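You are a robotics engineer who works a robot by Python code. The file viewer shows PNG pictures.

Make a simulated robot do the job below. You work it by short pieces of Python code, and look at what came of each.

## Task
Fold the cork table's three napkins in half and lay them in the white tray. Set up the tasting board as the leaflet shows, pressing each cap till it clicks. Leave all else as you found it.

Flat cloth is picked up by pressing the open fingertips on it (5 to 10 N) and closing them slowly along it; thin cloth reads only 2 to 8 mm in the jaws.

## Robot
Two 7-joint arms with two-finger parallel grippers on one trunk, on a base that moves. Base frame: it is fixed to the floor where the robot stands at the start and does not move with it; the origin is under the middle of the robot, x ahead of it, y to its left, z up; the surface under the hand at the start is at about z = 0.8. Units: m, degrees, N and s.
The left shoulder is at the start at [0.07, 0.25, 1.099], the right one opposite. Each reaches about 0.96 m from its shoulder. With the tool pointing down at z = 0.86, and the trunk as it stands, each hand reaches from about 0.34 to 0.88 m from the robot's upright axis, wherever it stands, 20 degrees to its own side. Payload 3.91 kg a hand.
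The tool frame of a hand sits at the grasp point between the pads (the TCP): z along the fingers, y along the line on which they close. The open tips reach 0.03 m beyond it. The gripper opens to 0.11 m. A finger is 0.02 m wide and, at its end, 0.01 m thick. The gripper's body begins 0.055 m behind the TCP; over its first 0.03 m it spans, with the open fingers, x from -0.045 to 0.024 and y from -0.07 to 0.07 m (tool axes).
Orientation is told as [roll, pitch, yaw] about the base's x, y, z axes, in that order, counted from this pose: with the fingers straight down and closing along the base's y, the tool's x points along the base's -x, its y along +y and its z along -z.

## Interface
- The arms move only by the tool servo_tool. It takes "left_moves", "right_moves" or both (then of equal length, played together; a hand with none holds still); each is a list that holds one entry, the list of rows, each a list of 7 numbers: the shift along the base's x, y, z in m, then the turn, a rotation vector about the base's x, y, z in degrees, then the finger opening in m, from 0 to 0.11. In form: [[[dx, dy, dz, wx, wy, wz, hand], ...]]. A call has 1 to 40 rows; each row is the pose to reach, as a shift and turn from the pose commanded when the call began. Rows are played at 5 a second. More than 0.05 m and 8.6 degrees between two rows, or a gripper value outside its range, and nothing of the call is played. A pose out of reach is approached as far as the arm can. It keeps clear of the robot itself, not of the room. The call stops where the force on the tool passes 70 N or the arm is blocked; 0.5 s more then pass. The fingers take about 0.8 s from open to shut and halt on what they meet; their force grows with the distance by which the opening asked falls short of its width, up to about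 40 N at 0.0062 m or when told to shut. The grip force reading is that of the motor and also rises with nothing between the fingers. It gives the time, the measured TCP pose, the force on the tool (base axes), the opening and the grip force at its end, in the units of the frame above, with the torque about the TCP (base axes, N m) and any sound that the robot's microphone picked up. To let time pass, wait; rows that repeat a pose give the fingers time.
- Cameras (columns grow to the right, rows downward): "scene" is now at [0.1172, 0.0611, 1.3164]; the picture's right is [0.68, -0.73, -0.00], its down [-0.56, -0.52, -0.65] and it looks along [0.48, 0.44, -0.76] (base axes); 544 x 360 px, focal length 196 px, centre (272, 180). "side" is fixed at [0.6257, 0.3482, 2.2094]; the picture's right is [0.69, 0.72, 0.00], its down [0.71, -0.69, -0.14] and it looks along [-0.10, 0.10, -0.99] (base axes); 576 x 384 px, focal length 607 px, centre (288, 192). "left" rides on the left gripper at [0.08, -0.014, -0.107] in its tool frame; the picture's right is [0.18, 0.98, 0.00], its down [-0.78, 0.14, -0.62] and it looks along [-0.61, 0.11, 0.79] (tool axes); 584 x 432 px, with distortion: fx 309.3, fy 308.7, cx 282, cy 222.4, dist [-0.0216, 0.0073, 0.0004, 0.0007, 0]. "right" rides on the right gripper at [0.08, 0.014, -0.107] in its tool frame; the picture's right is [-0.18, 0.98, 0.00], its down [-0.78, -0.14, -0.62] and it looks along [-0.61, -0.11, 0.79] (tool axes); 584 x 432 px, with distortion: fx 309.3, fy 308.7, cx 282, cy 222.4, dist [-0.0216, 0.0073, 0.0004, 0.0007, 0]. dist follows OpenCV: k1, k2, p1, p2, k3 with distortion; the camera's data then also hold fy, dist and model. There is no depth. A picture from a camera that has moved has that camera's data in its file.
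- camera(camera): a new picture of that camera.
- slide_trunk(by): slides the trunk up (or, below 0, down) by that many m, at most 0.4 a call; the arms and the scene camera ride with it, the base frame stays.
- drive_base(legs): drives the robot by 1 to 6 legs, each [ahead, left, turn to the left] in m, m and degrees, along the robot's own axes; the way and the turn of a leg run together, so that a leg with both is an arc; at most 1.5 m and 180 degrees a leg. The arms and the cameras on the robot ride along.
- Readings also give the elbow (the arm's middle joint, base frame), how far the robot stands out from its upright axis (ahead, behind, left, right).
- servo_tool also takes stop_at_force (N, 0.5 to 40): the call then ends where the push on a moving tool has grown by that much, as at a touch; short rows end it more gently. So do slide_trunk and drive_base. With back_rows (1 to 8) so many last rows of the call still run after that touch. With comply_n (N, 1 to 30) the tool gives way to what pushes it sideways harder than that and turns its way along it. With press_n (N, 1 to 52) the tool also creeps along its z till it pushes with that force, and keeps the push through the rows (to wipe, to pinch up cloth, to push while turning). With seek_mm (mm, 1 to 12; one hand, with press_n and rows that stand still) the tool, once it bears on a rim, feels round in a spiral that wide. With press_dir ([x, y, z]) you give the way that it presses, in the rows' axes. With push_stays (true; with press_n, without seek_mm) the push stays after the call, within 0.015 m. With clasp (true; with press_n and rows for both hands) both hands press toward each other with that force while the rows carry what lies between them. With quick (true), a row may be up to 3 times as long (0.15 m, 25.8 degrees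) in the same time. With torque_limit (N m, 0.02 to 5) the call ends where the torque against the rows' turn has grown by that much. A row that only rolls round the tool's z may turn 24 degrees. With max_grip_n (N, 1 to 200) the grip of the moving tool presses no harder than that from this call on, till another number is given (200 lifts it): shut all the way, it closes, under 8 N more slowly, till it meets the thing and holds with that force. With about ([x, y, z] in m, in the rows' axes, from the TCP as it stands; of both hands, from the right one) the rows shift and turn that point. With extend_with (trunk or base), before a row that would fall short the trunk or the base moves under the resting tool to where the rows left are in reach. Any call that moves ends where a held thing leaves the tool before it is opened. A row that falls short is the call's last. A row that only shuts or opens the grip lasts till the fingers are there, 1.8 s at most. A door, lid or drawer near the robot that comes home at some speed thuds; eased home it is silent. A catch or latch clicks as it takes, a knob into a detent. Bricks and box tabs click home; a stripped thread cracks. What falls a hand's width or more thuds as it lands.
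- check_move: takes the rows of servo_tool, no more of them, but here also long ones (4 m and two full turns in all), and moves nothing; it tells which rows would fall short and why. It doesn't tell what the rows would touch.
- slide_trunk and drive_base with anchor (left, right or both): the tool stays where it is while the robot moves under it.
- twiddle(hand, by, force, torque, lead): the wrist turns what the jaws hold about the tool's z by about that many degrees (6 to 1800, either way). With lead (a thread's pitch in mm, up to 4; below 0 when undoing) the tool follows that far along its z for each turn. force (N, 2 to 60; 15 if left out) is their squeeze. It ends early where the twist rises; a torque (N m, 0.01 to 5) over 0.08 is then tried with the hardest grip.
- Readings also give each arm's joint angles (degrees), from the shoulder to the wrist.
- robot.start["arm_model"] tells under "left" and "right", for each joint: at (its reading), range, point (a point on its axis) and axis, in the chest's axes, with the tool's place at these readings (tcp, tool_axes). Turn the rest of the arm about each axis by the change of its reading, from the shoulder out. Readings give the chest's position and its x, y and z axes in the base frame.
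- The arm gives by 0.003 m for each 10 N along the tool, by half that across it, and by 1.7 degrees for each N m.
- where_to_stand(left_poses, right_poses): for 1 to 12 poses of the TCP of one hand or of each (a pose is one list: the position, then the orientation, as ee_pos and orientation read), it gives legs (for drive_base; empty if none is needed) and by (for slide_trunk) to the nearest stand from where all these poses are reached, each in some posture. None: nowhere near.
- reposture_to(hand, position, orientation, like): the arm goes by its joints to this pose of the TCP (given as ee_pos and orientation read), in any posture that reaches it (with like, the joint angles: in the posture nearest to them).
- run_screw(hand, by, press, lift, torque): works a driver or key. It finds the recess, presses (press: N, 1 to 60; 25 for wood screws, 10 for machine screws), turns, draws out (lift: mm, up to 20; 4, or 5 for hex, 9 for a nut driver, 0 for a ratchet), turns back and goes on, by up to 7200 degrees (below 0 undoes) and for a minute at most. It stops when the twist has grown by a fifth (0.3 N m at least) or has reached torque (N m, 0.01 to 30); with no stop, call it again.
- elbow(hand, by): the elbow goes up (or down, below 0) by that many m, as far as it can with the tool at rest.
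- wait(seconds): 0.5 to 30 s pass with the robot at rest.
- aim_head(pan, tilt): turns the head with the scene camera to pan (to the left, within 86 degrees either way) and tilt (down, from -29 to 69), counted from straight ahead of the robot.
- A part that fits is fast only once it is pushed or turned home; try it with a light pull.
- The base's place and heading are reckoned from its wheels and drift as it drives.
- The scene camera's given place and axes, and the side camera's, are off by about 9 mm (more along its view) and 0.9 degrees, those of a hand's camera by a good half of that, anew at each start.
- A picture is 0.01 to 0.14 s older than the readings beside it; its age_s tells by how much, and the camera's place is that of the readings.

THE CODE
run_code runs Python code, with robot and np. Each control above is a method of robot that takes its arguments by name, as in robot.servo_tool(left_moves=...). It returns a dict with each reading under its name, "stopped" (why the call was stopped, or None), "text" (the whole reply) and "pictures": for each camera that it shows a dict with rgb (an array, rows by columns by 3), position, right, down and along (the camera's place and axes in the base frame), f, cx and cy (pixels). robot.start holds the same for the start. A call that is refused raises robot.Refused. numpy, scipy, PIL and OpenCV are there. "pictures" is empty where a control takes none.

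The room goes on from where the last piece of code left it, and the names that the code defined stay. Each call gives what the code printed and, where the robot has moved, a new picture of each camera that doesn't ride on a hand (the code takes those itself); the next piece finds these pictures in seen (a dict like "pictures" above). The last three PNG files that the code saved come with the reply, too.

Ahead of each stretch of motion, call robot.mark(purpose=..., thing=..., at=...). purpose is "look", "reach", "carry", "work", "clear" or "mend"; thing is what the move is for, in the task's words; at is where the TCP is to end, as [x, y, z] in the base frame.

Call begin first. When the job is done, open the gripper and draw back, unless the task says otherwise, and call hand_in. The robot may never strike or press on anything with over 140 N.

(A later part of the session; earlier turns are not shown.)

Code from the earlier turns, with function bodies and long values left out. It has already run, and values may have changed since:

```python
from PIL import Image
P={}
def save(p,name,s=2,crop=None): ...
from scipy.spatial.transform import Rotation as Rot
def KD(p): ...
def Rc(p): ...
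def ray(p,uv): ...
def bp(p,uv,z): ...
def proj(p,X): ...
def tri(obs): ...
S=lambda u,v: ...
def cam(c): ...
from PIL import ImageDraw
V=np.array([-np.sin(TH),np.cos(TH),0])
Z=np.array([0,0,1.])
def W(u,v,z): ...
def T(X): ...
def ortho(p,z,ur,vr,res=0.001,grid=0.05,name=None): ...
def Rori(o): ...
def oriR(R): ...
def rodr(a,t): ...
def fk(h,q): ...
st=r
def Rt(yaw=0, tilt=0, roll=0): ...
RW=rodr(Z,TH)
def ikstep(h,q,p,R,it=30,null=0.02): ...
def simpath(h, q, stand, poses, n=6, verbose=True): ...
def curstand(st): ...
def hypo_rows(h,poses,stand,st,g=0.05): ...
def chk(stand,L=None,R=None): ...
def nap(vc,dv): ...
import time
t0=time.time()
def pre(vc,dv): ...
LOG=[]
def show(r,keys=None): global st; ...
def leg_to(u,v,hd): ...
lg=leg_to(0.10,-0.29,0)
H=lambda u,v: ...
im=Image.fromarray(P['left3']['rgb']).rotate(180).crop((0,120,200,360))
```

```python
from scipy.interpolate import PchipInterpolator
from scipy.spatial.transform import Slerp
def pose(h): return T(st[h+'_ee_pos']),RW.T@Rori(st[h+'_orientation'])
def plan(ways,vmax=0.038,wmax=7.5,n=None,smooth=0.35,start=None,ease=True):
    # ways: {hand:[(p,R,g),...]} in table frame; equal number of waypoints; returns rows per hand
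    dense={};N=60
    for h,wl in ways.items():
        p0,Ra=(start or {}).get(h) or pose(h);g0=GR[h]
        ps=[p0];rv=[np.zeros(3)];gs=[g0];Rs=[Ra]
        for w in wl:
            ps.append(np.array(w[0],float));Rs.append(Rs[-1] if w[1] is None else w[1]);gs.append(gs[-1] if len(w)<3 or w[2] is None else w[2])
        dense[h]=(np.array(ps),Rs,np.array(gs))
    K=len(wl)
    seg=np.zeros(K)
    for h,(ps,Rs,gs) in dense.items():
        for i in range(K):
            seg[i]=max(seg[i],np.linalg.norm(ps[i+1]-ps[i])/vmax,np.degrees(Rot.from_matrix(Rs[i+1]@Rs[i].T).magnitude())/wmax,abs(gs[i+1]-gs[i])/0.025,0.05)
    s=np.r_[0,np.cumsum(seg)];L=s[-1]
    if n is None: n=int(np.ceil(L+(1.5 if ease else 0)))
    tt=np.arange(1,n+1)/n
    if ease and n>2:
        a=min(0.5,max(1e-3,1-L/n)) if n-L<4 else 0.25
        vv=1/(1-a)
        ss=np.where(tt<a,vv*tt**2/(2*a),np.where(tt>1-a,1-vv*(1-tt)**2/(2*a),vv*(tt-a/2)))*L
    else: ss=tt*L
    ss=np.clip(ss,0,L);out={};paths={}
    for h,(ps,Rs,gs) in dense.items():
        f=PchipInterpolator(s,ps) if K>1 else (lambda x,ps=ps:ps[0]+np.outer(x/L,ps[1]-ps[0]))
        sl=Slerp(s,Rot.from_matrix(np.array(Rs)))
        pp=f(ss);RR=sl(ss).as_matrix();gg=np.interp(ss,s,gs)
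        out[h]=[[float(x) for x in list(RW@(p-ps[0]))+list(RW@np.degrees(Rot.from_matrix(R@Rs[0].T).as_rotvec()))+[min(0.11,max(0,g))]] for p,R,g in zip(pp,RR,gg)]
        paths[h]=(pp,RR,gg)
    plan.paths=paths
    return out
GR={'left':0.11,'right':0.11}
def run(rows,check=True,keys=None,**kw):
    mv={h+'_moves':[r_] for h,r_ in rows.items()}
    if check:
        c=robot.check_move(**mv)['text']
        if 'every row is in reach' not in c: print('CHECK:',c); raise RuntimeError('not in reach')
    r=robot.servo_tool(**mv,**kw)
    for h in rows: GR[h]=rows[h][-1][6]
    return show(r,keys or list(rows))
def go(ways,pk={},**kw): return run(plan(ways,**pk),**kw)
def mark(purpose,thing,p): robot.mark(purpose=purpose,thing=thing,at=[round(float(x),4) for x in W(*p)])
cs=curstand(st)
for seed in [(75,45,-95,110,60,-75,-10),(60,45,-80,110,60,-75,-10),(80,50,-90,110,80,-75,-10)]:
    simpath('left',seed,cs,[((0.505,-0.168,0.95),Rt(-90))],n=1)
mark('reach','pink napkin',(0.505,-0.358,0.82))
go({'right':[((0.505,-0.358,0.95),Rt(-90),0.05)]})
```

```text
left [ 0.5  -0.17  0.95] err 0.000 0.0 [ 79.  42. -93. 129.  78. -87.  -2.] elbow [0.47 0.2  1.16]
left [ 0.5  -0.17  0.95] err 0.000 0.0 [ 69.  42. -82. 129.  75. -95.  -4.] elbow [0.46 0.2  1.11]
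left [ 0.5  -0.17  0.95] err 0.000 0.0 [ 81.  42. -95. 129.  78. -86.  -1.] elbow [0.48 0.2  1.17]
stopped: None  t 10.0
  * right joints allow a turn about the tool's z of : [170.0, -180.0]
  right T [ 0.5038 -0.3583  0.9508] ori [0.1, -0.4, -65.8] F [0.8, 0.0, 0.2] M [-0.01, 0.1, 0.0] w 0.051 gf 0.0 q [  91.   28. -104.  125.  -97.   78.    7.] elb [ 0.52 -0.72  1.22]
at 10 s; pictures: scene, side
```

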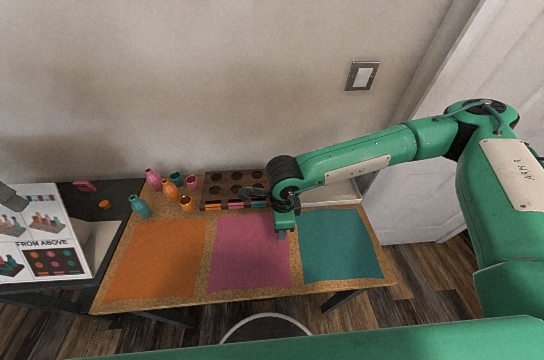

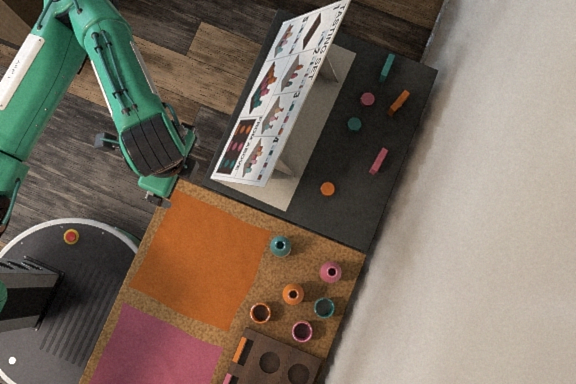

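```python
def armT(h,q,cs=None):
    cs=cs or curstand(st);Rb=rodr(Z,np.radians(cs[2]));c=np.array([cs[0],cs[1],cs[3]])
    p,R,pts,_=fk(h,q);return Rb@p+c,Rb@R,pts@Rb.T+c
LEAF=np.array([[0.448+0.159*a,0.205+0.45*b,0.80+0.256*a] for a in np.linspace(0,1,30) for b in np.linspace(0,1,40)])
def leafclear(h,q,cs=None):
    p,R,pts=armT(h,q,cs);out=[]
    for a,b,rad in [(pts[1],pts[3],0.07),(pts[3],pts[5],0.058),(pts[5],p-0.1*R[:,2],0.05)]:
        X=a+np.linspace(0,1,15)[:,None]*(b-a)
        out.append(np.linalg.norm(X[:,None]-LEAF[None],axis=2).min()-rad)
    X=p+np.array([[0.088,-0.016,-0.118],[0,0.05,-0.07],[0,-0.05,-0.07],[0,0.05,0.01],[0,-0.05,0.01]])@R.T
    out.append(np.linalg.norm(X[:,None]-LEAF[None],axis=2).min()-0.025)
    return np.round(out,3)
qa=np.array(st['left_joint angles']);qb=np.array([81,42,-95,129,78,-86,-1.])
for s in np.linspace(0,1,9):
    q=qa+s*(qb-qa);p,R,pts=armT('left',q);print(p,pts[3],leafclear('left',q))
```

```text
[0.4527 0.1508 1.1872] [0.1895 0.3528 1.2112] [0.367 0.297 0.233 0.17 ]
[0.4701 0.1335 1.1404] [0.202  0.3491 1.1715] [0.335 0.248 0.187 0.125]
[0.4892 0.0997 1.098 ] [0.2267 0.3402 1.1369] [0.296 0.203 0.152 0.093]
[0.5069 0.0526 1.0627] [0.2617 0.3264 1.1108] [0.252 0.169 0.143 0.101]
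[ 0.5193 -0.0029  1.0346] [0.3041 0.308  1.0961] [0.208 0.151 0.166 0.141]
[ 0.524  -0.0597  1.012 ] [0.3504 0.2856 1.0945] [0.168 0.141 0.21  0.197]
[ 0.5207 -0.1104  0.9917] [0.3968 0.2598 1.1067] [0.135 0.129 0.259 0.237]
[ 0.5124 -0.1477  0.9706] [0.4397 0.2315 1.1324] [0.113 0.118 0.303 0.261]
[ 0.504  -0.1654  0.948 ] [0.4757 0.2013 1.1704] [0.104 0.116 0.33  0.278]
at 10 s; pictures: none, as the robot has not moved
```

```python
fl=lambda a:[float(x) for x in a]
mark('reach','pink napkin',(0.505,-0.168,0.82))
show(robot.reposture_to(hand='left',position=fl(W(0.505,-0.168,0.95)),orientation=fl(oriR(RW@Rt(-90))),like=fl(qb)))
for c in ['scene','left','right','side']: P[c+'4']=cam(c)
save(P['left4'],'b.png');save(P['right4'],'c.png')
a=ortho(P['left4'],0.788,(0.33,0.70),(-0.5,-0.08),0.0006);b=ortho(P['right4'],0.788,(0.33,0.70),(-0.72,-0.25),0.0006)
def hcat(ims,name):
    im=Image.new('RGB',(sum(i.width for i in ims),max(i.height for i in ims)));x=0
    for i in ims: im.paste(i,(x,0));x+=i.width
    im.save(name)
hcat([a,b],'a.png')
print(chk(curstand(st),nap(-0.263,0.095)+nap(0.01,0.09)+nap(-0.55,0.095),nap(-0.263,-0.095)+nap(0.01,-0.09)+nap(-0.55,-0.095)))
```

```text
stopped: None  t 14.6
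  left T [ 0.5054 -0.1682  0.9495] ori [-0.1, 0.0, -65.9] F [0.1, 0.0, 0.2] M [0.0, 0.01, 0.0] w 0.11 gf 0.1 q [ 80.  42. -93. 130.  78. -87.  -0.] elb [0.48 0.2  1.16]
  right T [ 0.5035 -0.3591  0.9511] ori [0.1, -0.4, -65.8] F [0.0, 0.2, -0.3] M [-0.03, 0.0, 0.01] w 0.051 gf 0.1 q [  92.   27. -105.  125.  -97.   78.    7.] elb [ 0.52 -0.72  1.23]
every row is in reach
at 15 s; pictures: scene, side, b.png, c.png, a.png
```

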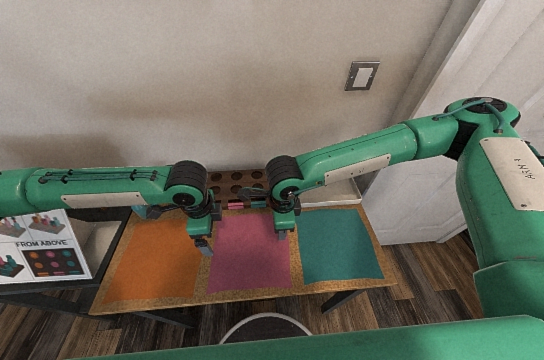

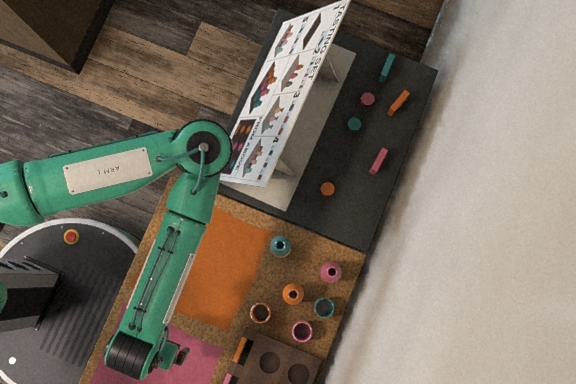

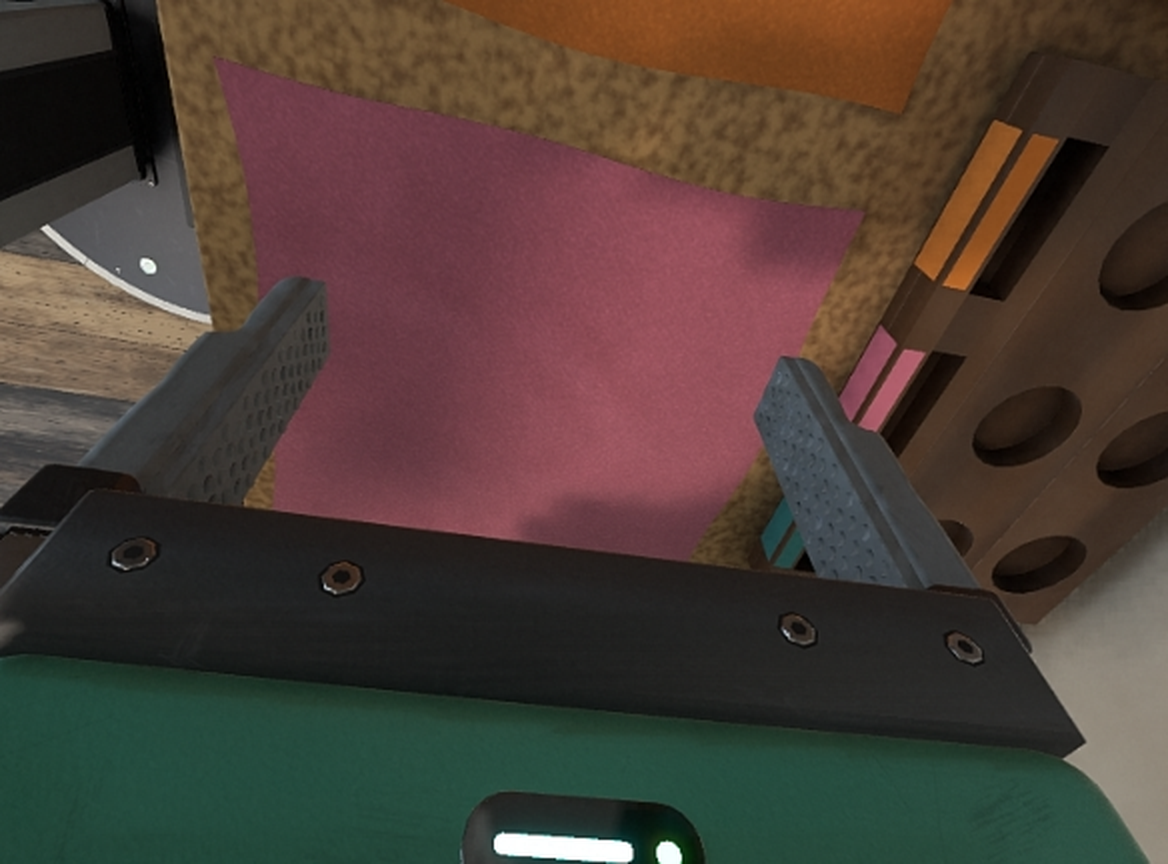

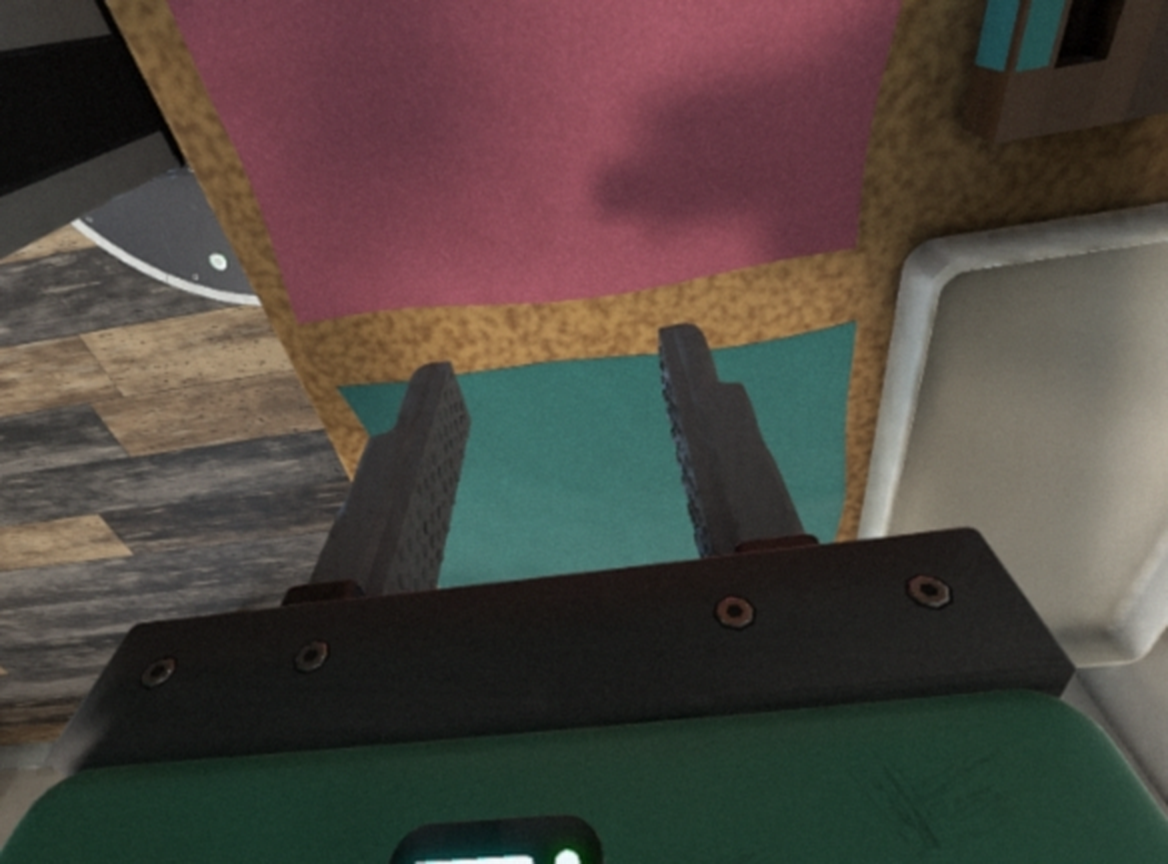

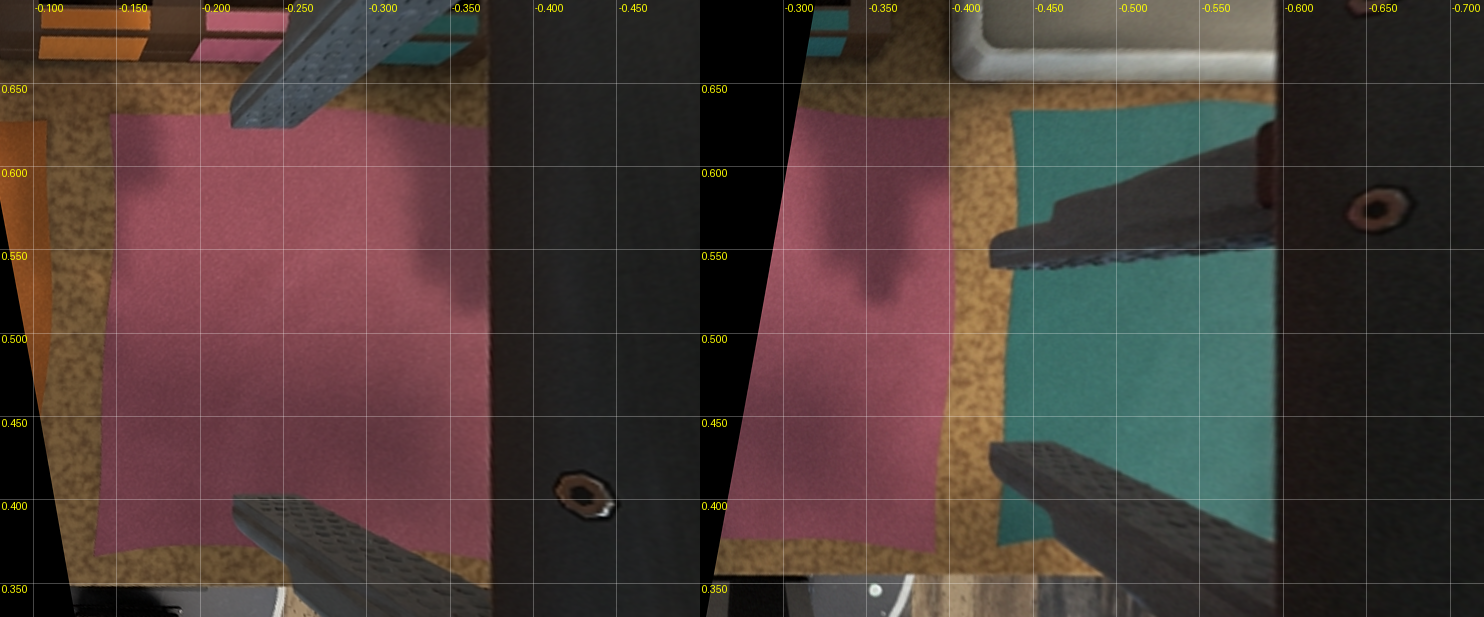

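```python
def toolcam(h,p,s):
    R=Rori(s[h+'_orientation']);o=np.array(s[h+'_ee_pos'])
    return R.T@(np.array(p['position'])-o),Rc(p)@R
for h,w in [('left',0.11),('right',0.051)]:
    p=P[h+'4'];R=Rori(st[h+'_orientation']);o=np.array(st[h+'_ee_pos'])
    print(toolcam(h,p,st))
    pts=np.array([[x,y*(w/2+t),0.03] for y in(-1,1) for x in(0.01,-0.01) for t in (0,0.01)])
    uv=proj(p,o+pts@R.T);print(np.c_[pts,uv*2])
    im=Image.fromarray(p['rgb']).resize((584*4,432*4),Image.LANCZOS);d=ImageDraw.Draw(im)
    for u,v in uv: d.ellipse([u*4+2-4,v*4+2-4,u*4+2+4,v*4+2+4],outline=(255,255,0))
    im.crop((450,450,1850,1250)).save('a.png' if h=='left' else 'b.png')
```

```text
(array([ 0.0804, -0.0137, -0.1072]), array([[ 0.1783,  0.984 ,  0.0007],
       [-0.7765,  0.1412, -0.6141],
       [-0.6044,  0.109 ,  0.7892]]))
[[  0.01    -0.055    0.03   340.709  296.2755]
 [  0.01    -0.065    0.03   297.6759 289.3969]
 [ -0.01    -0.055    0.03   343.6488 367.771 ]
 [ -0.01    -0.065    0.03   303.8869 361.8234]
 [  0.01     0.055    0.03   779.0387 367.6306]
 [  0.01     0.065    0.03   815.4939 373.6752]
 [ -0.01     0.055    0.03   751.0247 429.2098]
 [ -0.01     0.065    0.03   785.1482 434.3991]]
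(array([ 0.0806,  0.0156, -0.1076]), array([[-0.1776,  0.9841,  0.0004],
       [-0.7774, -0.1401, -0.6132],
       [-0.6034, -0.1092,  0.7899]]))
[[  0.01    -0.0255   0.03   453.6704 350.7573]
 [  0.01    -0.0355   0.03   415.7893 356.9693]
 [ -0.01    -0.0255   0.03   474.5885 414.5815]
 [ -0.01    -0.0355   0.03   439.2319 419.9077]
 [  0.01     0.0255   0.03   655.9435 317.9322]
 [  0.01     0.0355   0.03   697.3256 311.2875]
 [ -0.01     0.0255   0.03   662.6902 386.3841]
 [ -0.01     0.0355   0.03   701.0478 380.6626]]
at 15 s; pictures: a.png, b.png
```

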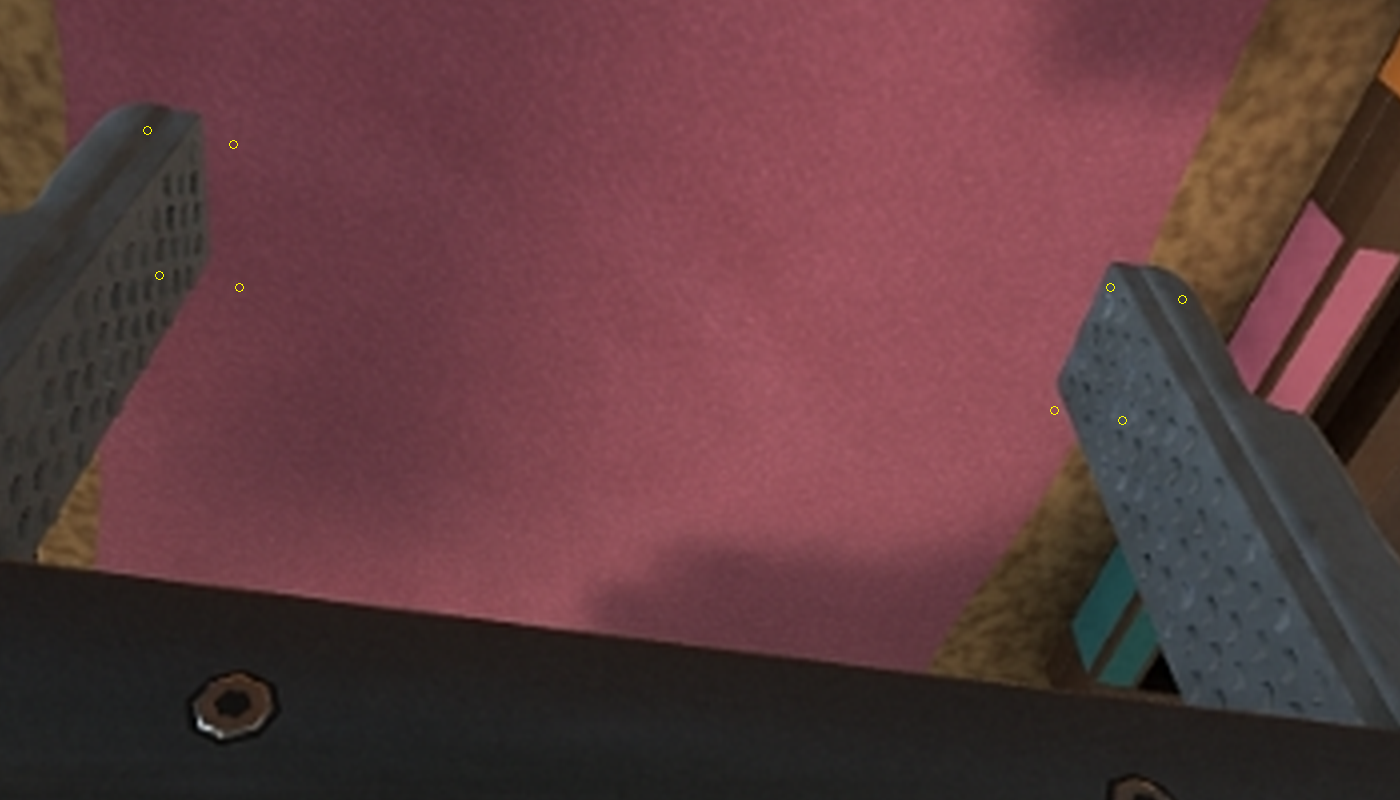

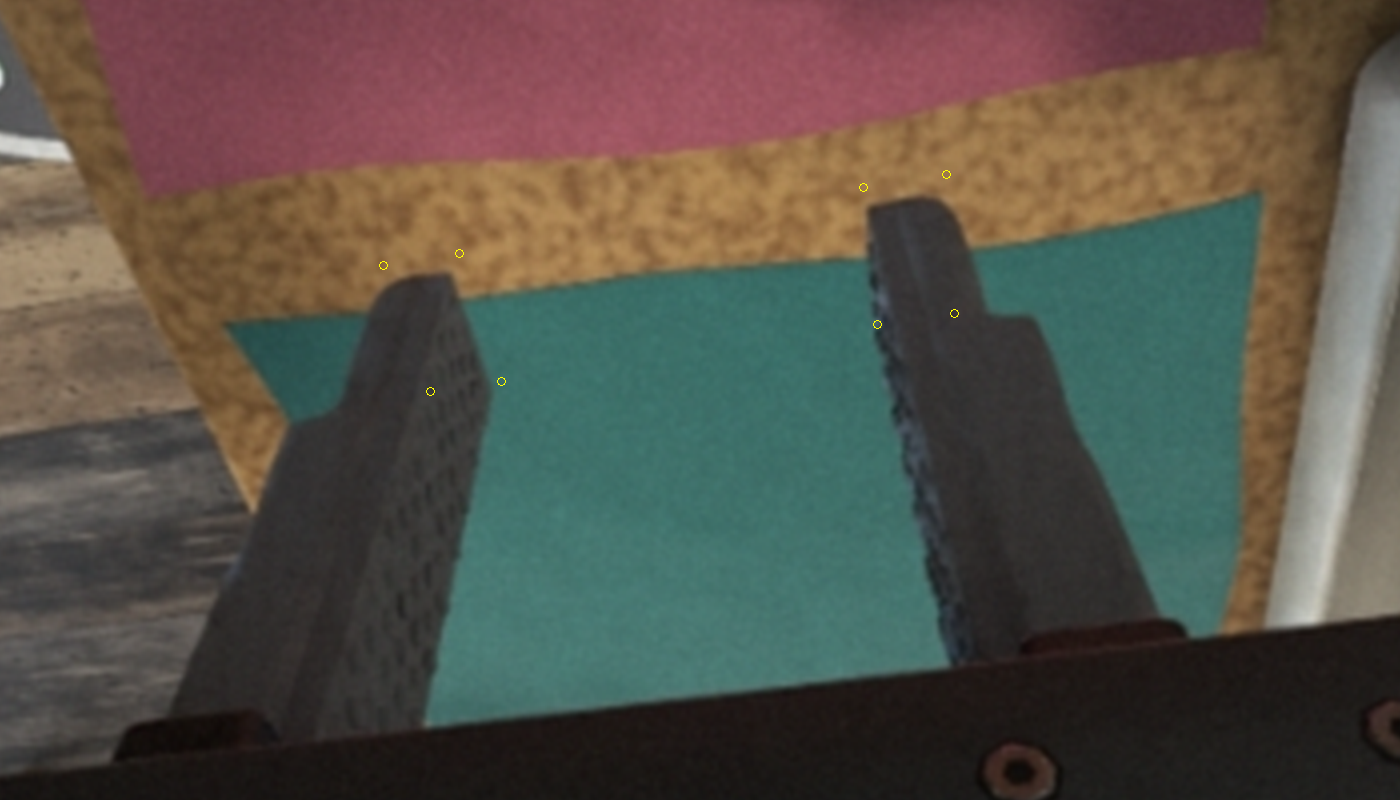

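```python
mark('reach','pink napkin',(0.503,-0.173,0.825))
go({'left':[((0.503,-0.173,0.838),Rt(-90),0.05)],'right':[((0.501,-0.363,0.838),Rt(-90),0.05)]})
def still(g,n): return [[0,0,0,0,0,0,float(g)] for _ in range(n)]
r=run({'left':still(0.05,8),'right':still(0.05,8)},check=False,press_n=7)
print(r['text'])
for c in ['left','right']: P[c+'5']=cam(c)
save(P['left5'],'b.png');save(P['right5'],'c.png')
```

```text
stopped: None  t 16.7
  * left joints allow a turn about the tool's z of : [190.0, -200.0]
  * right joints allow a turn about the tool's z of : [190.0, -190.0]
  left T [ 0.5022 -0.1734  0.8386] ori [0.3, -0.1, -65.9] F [0.1, 0.0, 0.1] M [0.01, 0.0, 0.0] w 0.0503 gf 0.0 q [  70.   40. -101.  124.   63.  -79.   -1.] elb [0.47 0.19 1.11]
  right T [ 0.501  -0.3617  0.8383] ori [0.1, 0.1, -66.2] F [0.2, -0.4, 0.6] M [0.05, 0.02, 0.0] w 0.051 gf 0.0 q [  82.   26. -113.  119. -111.   71.    8.] elb [ 0.52 -0.71  1.16]
stopped: None  t 19.4
  * left_mean force : [0.36, 0.24, 4.56]
  * right_mean force : [1.0, -0.36, 4.54]
  * left joints allow a turn about the tool's z of : [190.0, -200.0]
  * right joints allow a turn about the tool's z of : [200.0, -190.0]
  left T [ 0.5025 -0.173   0.8312] ori [0.1, -0.1, -65.9] F [0.8, -1.0, 5.8] M [-0.05, 0.08, 0.03] w 0.0503 gf 0.0 q [  70.   40. -102.  123.   63.  -79.   -1.] elb [0.47 0.19 1.1 ]
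  right T [ 0.5014 -0.3618  0.8279] ori [0.3, 0.3, -66.2] F [2.3, 0.7, 7.5] M [-0.03, 0.11, 0.0] w 0.0475 gf 0.0 q [  81.   26. -114.  118. -112.   70.    8.] elb [ 0.52 -0.71  1.15]
t: 19.4
left_ee_pos: [0.5294, 0.0463, 0.8312]
left_orientation: [0.1, -0.1, -65.9]
left_wrist_force: [0.8, -1.0, 5.8]
left_mean force: [0.36, 0.24, 4.56]
left_moment: [-0.05, 0.08, 0.03]
left_grip_width: 0.0503
left_grip_force: 0.0
left_joint angles: [69.6, 39.6, -101.5, 123.2, 62.7, -78.8, -1.0]
left_elbow: [0.356, 0.3651, 1.1032]
right_ee_pos: [0.6052, -0.1266, 0.8279]
right_orientation: [0.3, 0.3, -66.2]
right_wrist_force: [2.3, 0.7, 7.5]
right_mean force: [1.0, -0.36, 4.54]
right_moment: [-0.03, 0.11, 0.0]
right_grip_width: 0.0475
right_grip_force: 0.0
right_joint angles: [80.6, 25.6, -113.5, 118.2, -112.1, 70.3, 7.6]
right_elbow: [0.765, -0.4351, 1.15]
left joints allow a turn about the tool's z of: [190.0, -200.0]
right joints allow a turn about the tool's z of: [200.0, -190.0]
trunk travel left (down, up): [-0.653, 0.287]
robot x, y, heading: [0.2059, -0.2298, 23.1]
stands out: [0.51, 0.29, 0.57, 0.49]
chest position: [0.2117, -0.2289, 1.2177]
chest axes: [[0.9202, 0.3915, -0.0031], [-0.3915, 0.9202, -0.0002], [0.0028, 0.0014, 1.0]]
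head pan, tilt: [-5.1, 49.0]
at 19 s; pictures: scene, side, b.png, c.png
```

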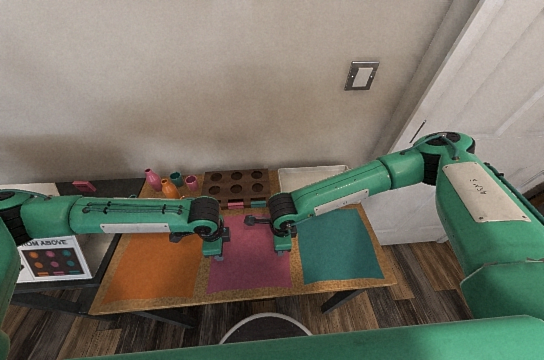

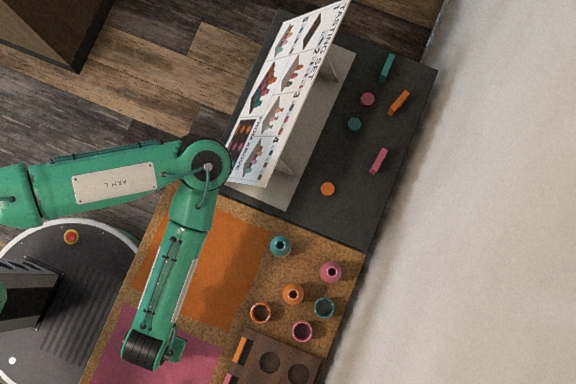

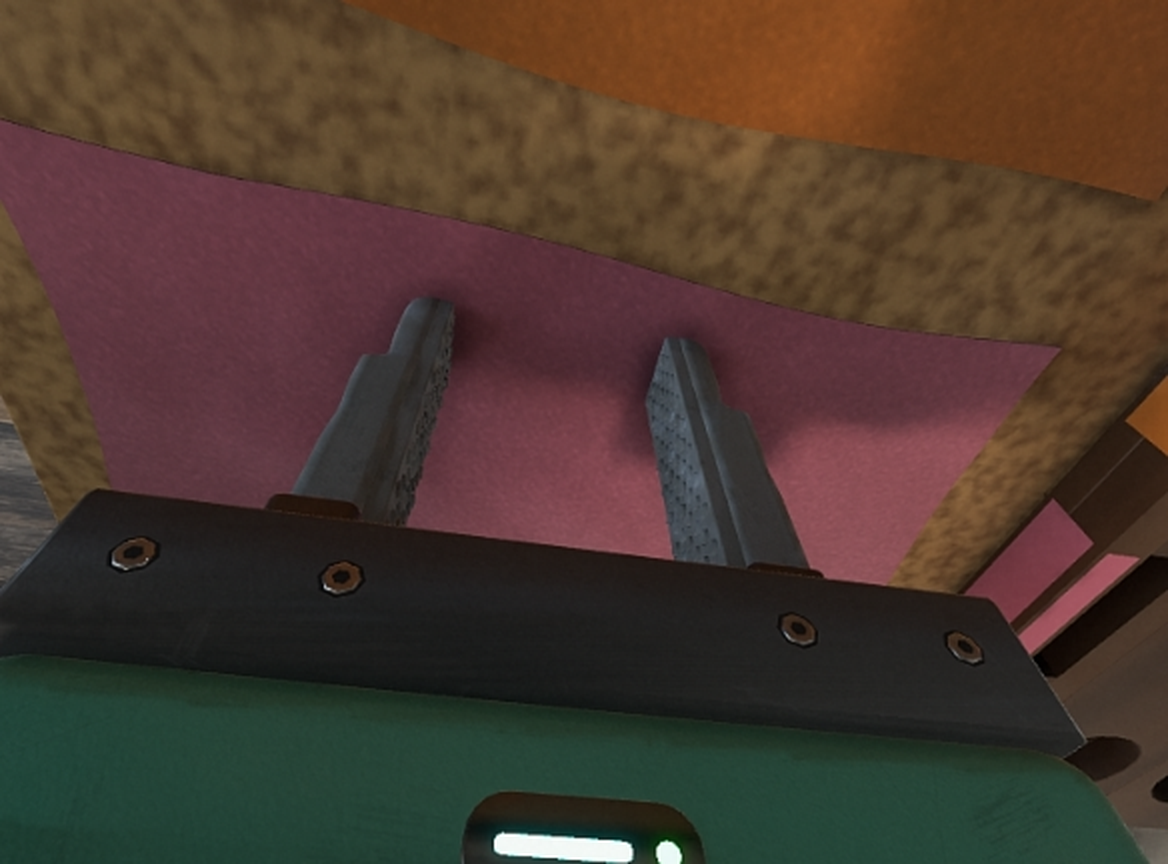

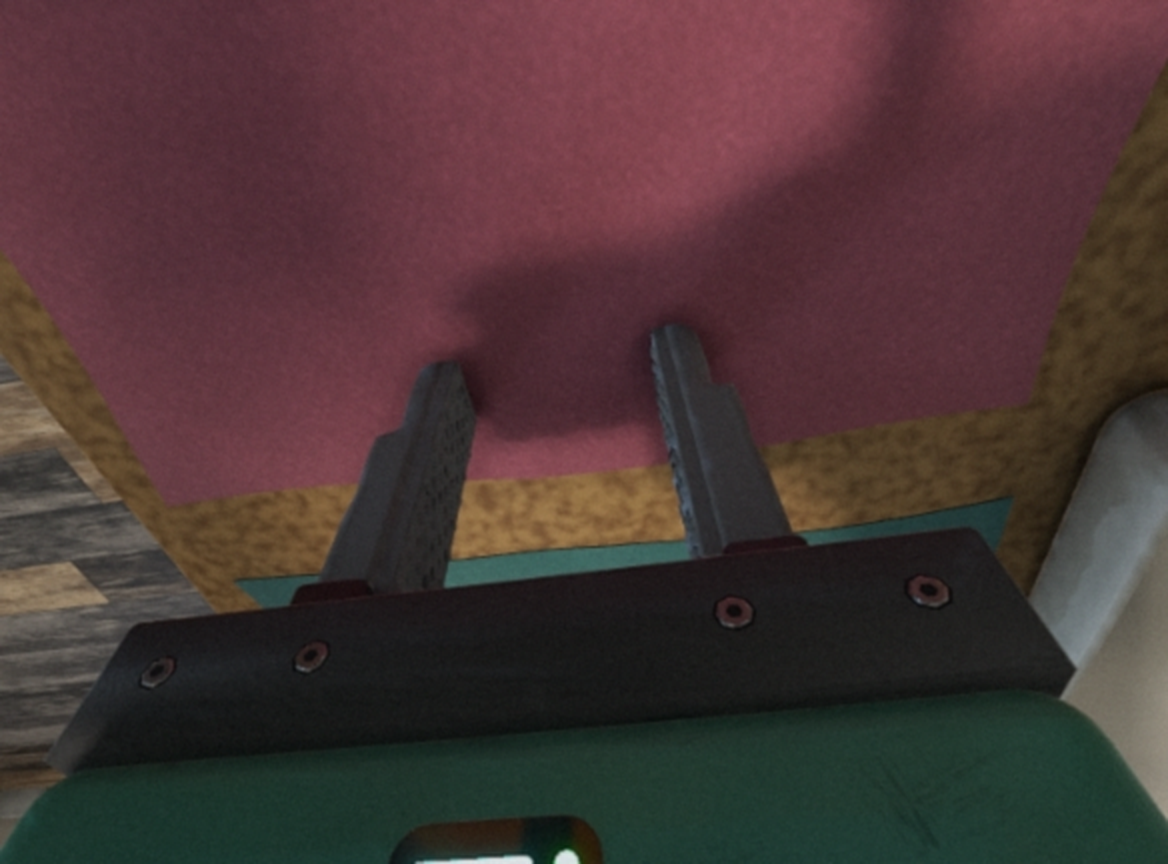

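```python
def pinch_rows(g0,tilt,n=10):
    w=V*tilt
    return [[0,0,0,*fl(w),float(g)] for g in [g0]*2+list(np.linspace(g0,0,n+1)[1:])+[0.0]]
mark('work','pink napkin',(0.503,-0.173,0.83))
r=run({'left':pinch_rows(0.05,0.3),'right':pinch_rows(0.05,0.4)},check=False,press_n=7)
for c in ['left','right','scene']: P[c+'6']=cam(c)
save(P['left6'],'b.png');save(P['right6'],'c.png');save(P['scene6'],'a.png',6,(180,170,340,310))
```

```text
stopped: None  t 28.0
  * left_mean force : [-1.59, -0.74, 7.02]
  * right_mean force : [2.57, 1.38, 6.93]
  * left joints allow a turn about the tool's z of : [190.0, -200.0]
  * right joints allow a turn about the tool's z of : [200.0, -190.0]
  left T [ 0.5015 -0.1733  0.8311] ori [-0.3, -0.2, -66.2] F [-2.9, -0.9, 7.6] M [0.01, 0.09, 0.01] w 0.0037 gf 4.1 q [  70.   40. -101.  123.   63.  -79.   -2.] elb [0.47 0.19 1.1 ]
  right T [ 0.5021 -0.362   0.8281] ori [0.0, 0.5, -66.0] F [3.1, 1.9, 6.2] M [0.01, -0.06, 0.03] w 0.002 gf 7.9 q [  80.   26. -113.  118. -112.   70.    7.] elb [ 0.52 -0.71  1.15]
at 28 s; pictures: scene, side, b.png, c.png, a.png
```

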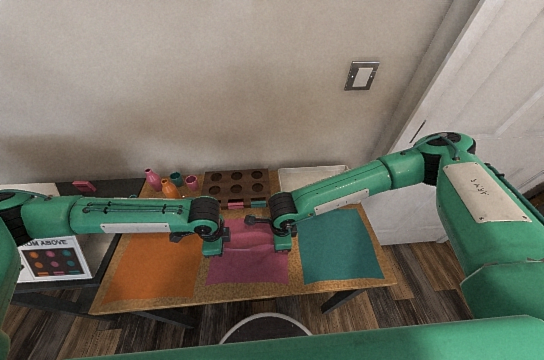

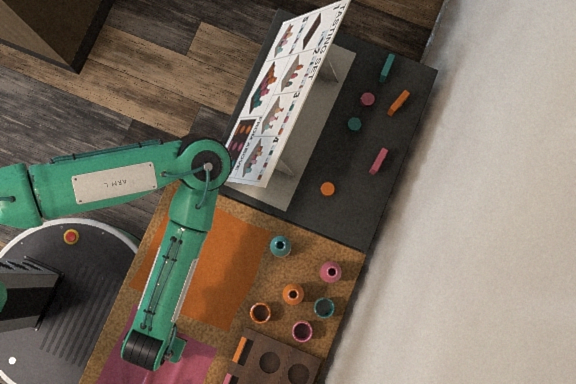

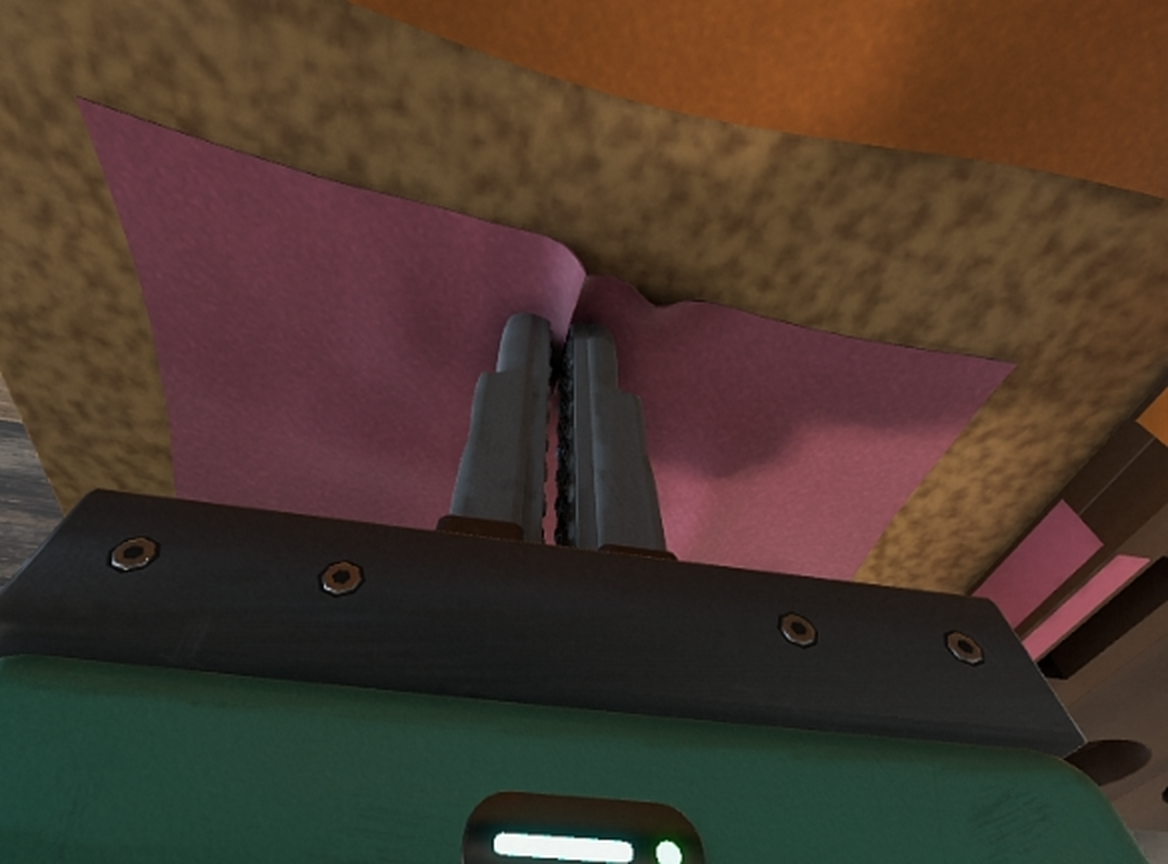

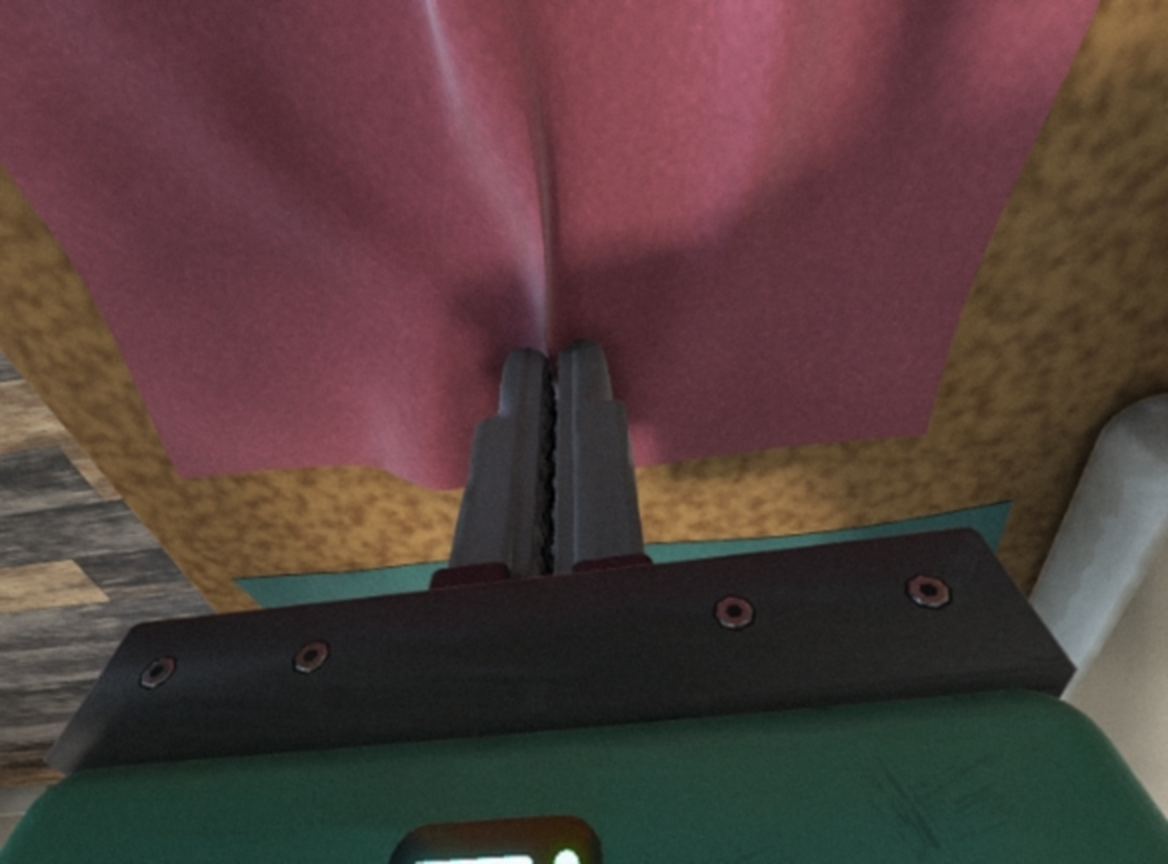

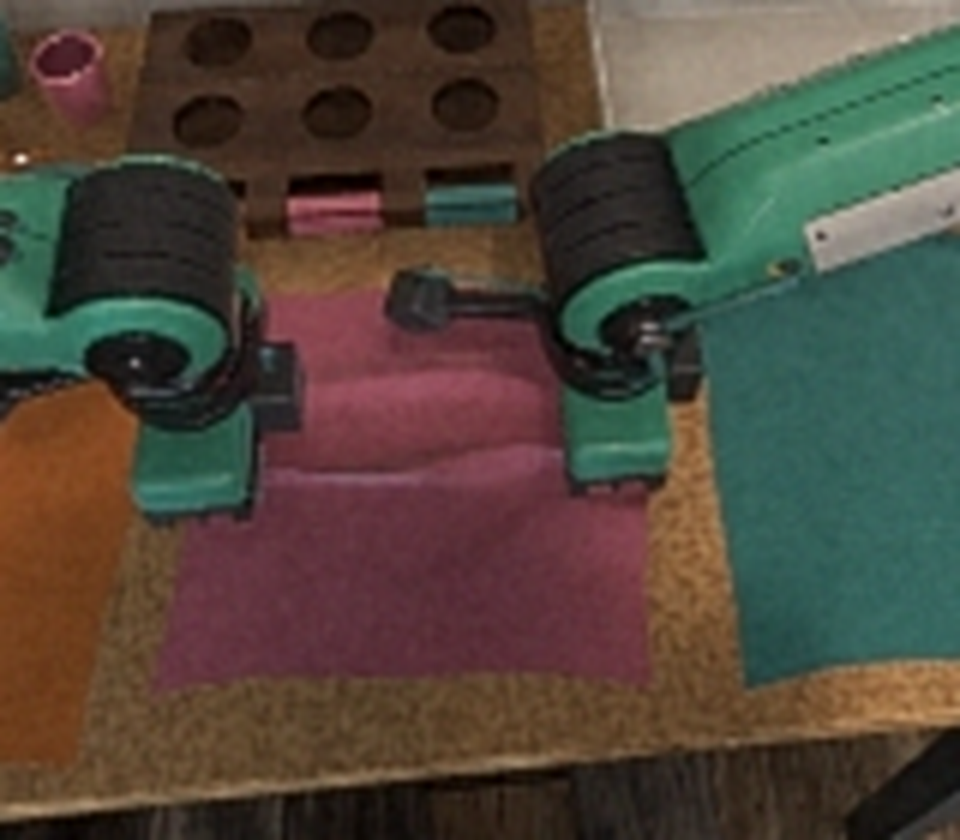

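```python
for n,p,pts in [('L5',P['left5'],[(1060,348),(890,583),(106,487),(3,205)]),('L6',P['left6'],[(78,97),(1017,365),(857,580),(176,495)]),('R5',P['right5'],[(165,505),(1032,403)]),('R6',P['right6'],[(180,477),(927,434)]),('L4',P['left4'],[(215,57),(863,212)])]:
    print(n,[T(bp(p,H(*x),0.80))[:2] for x in pts])
a=ortho(P['left6'],0.80,(0.33,0.70),(-0.45,-0.08),0.0006);b=ortho(P['right6'],0.80,(0.33,0.70),(-0.45,-0.08),0.0006);hcat([a,b],'a.png')
```

```text
L5 [array([ 0.627 , -0.1451]), array([ 0.6302, -0.2384]), array([ 0.3748, -0.2395]), array([ 0.3747, -0.1549])]
L6 [array([ 0.3954, -0.1295]), array([ 0.617 , -0.1522]), array([ 0.6156, -0.2391]), array([ 0.3927, -0.2398])]
R5 [array([ 0.3758, -0.3852]), array([ 0.6233, -0.3939])]
R6 [array([ 0.3864, -0.3767]), array([ 0.5975, -0.3986])]
L4 [array([ 0.3729, -0.1341]), array([ 0.6252, -0.1434])]
at 28 s; pictures: a.png
```

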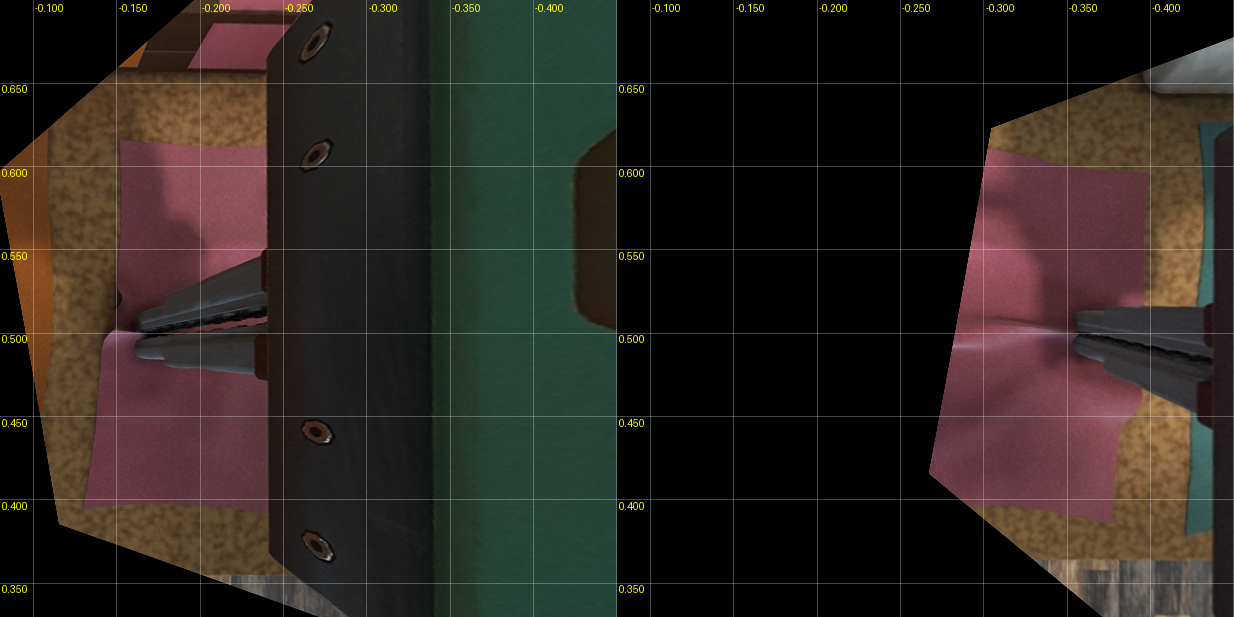

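```python
mark('work','pink napkin',(0.52,-0.19,0.99))
go({'left':[((0.502,-0.173,0.90),None,0),((0.52,-0.19,0.99),Rt(-90),0)],'right':[((0.502,-0.362,0.897),None,0),((0.52,-0.379,0.987),Rt(-90),0)]},pk=dict(vmax=0.022))
for c in ['left','right','scene']: P[c+'7']=cam(c)
save(P['left7'],'b.png');save(P['right7'],'c.png');save(P['scene7'],'a.png',6,(180,150,360,310))
```

```text
stopped: None  t 30.7
  * left joints allow a turn about the tool's z of : [170.0, -170.0]
  * right joints allow a turn about the tool's z of : [170.0, -170.0]
  left T [ 0.5212 -0.1892  0.9878] ori [-0.1, 0.2, -65.8] F [0.0, -0.1, -0.1] M [-0.01, 0.0, -0.01] w 0.0018 gf 40.7 q [ 84.  38. -90. 128.  84. -90.   0.] elb [0.5  0.18 1.18]
  right T [ 0.5192 -0.3787  0.9838] ori [-0.5, -0.4, -66.2] F [0.4, 0.2, -0.1] M [0.0, 0.06, -0.01] w 0.002 gf 8.3 q [  95.   31. -103.  125.  -92.   80.    2.] elb [ 0.51 -0.74  1.25]
at 31 s; pictures: scene, side, b.png, c.png, a.png
```

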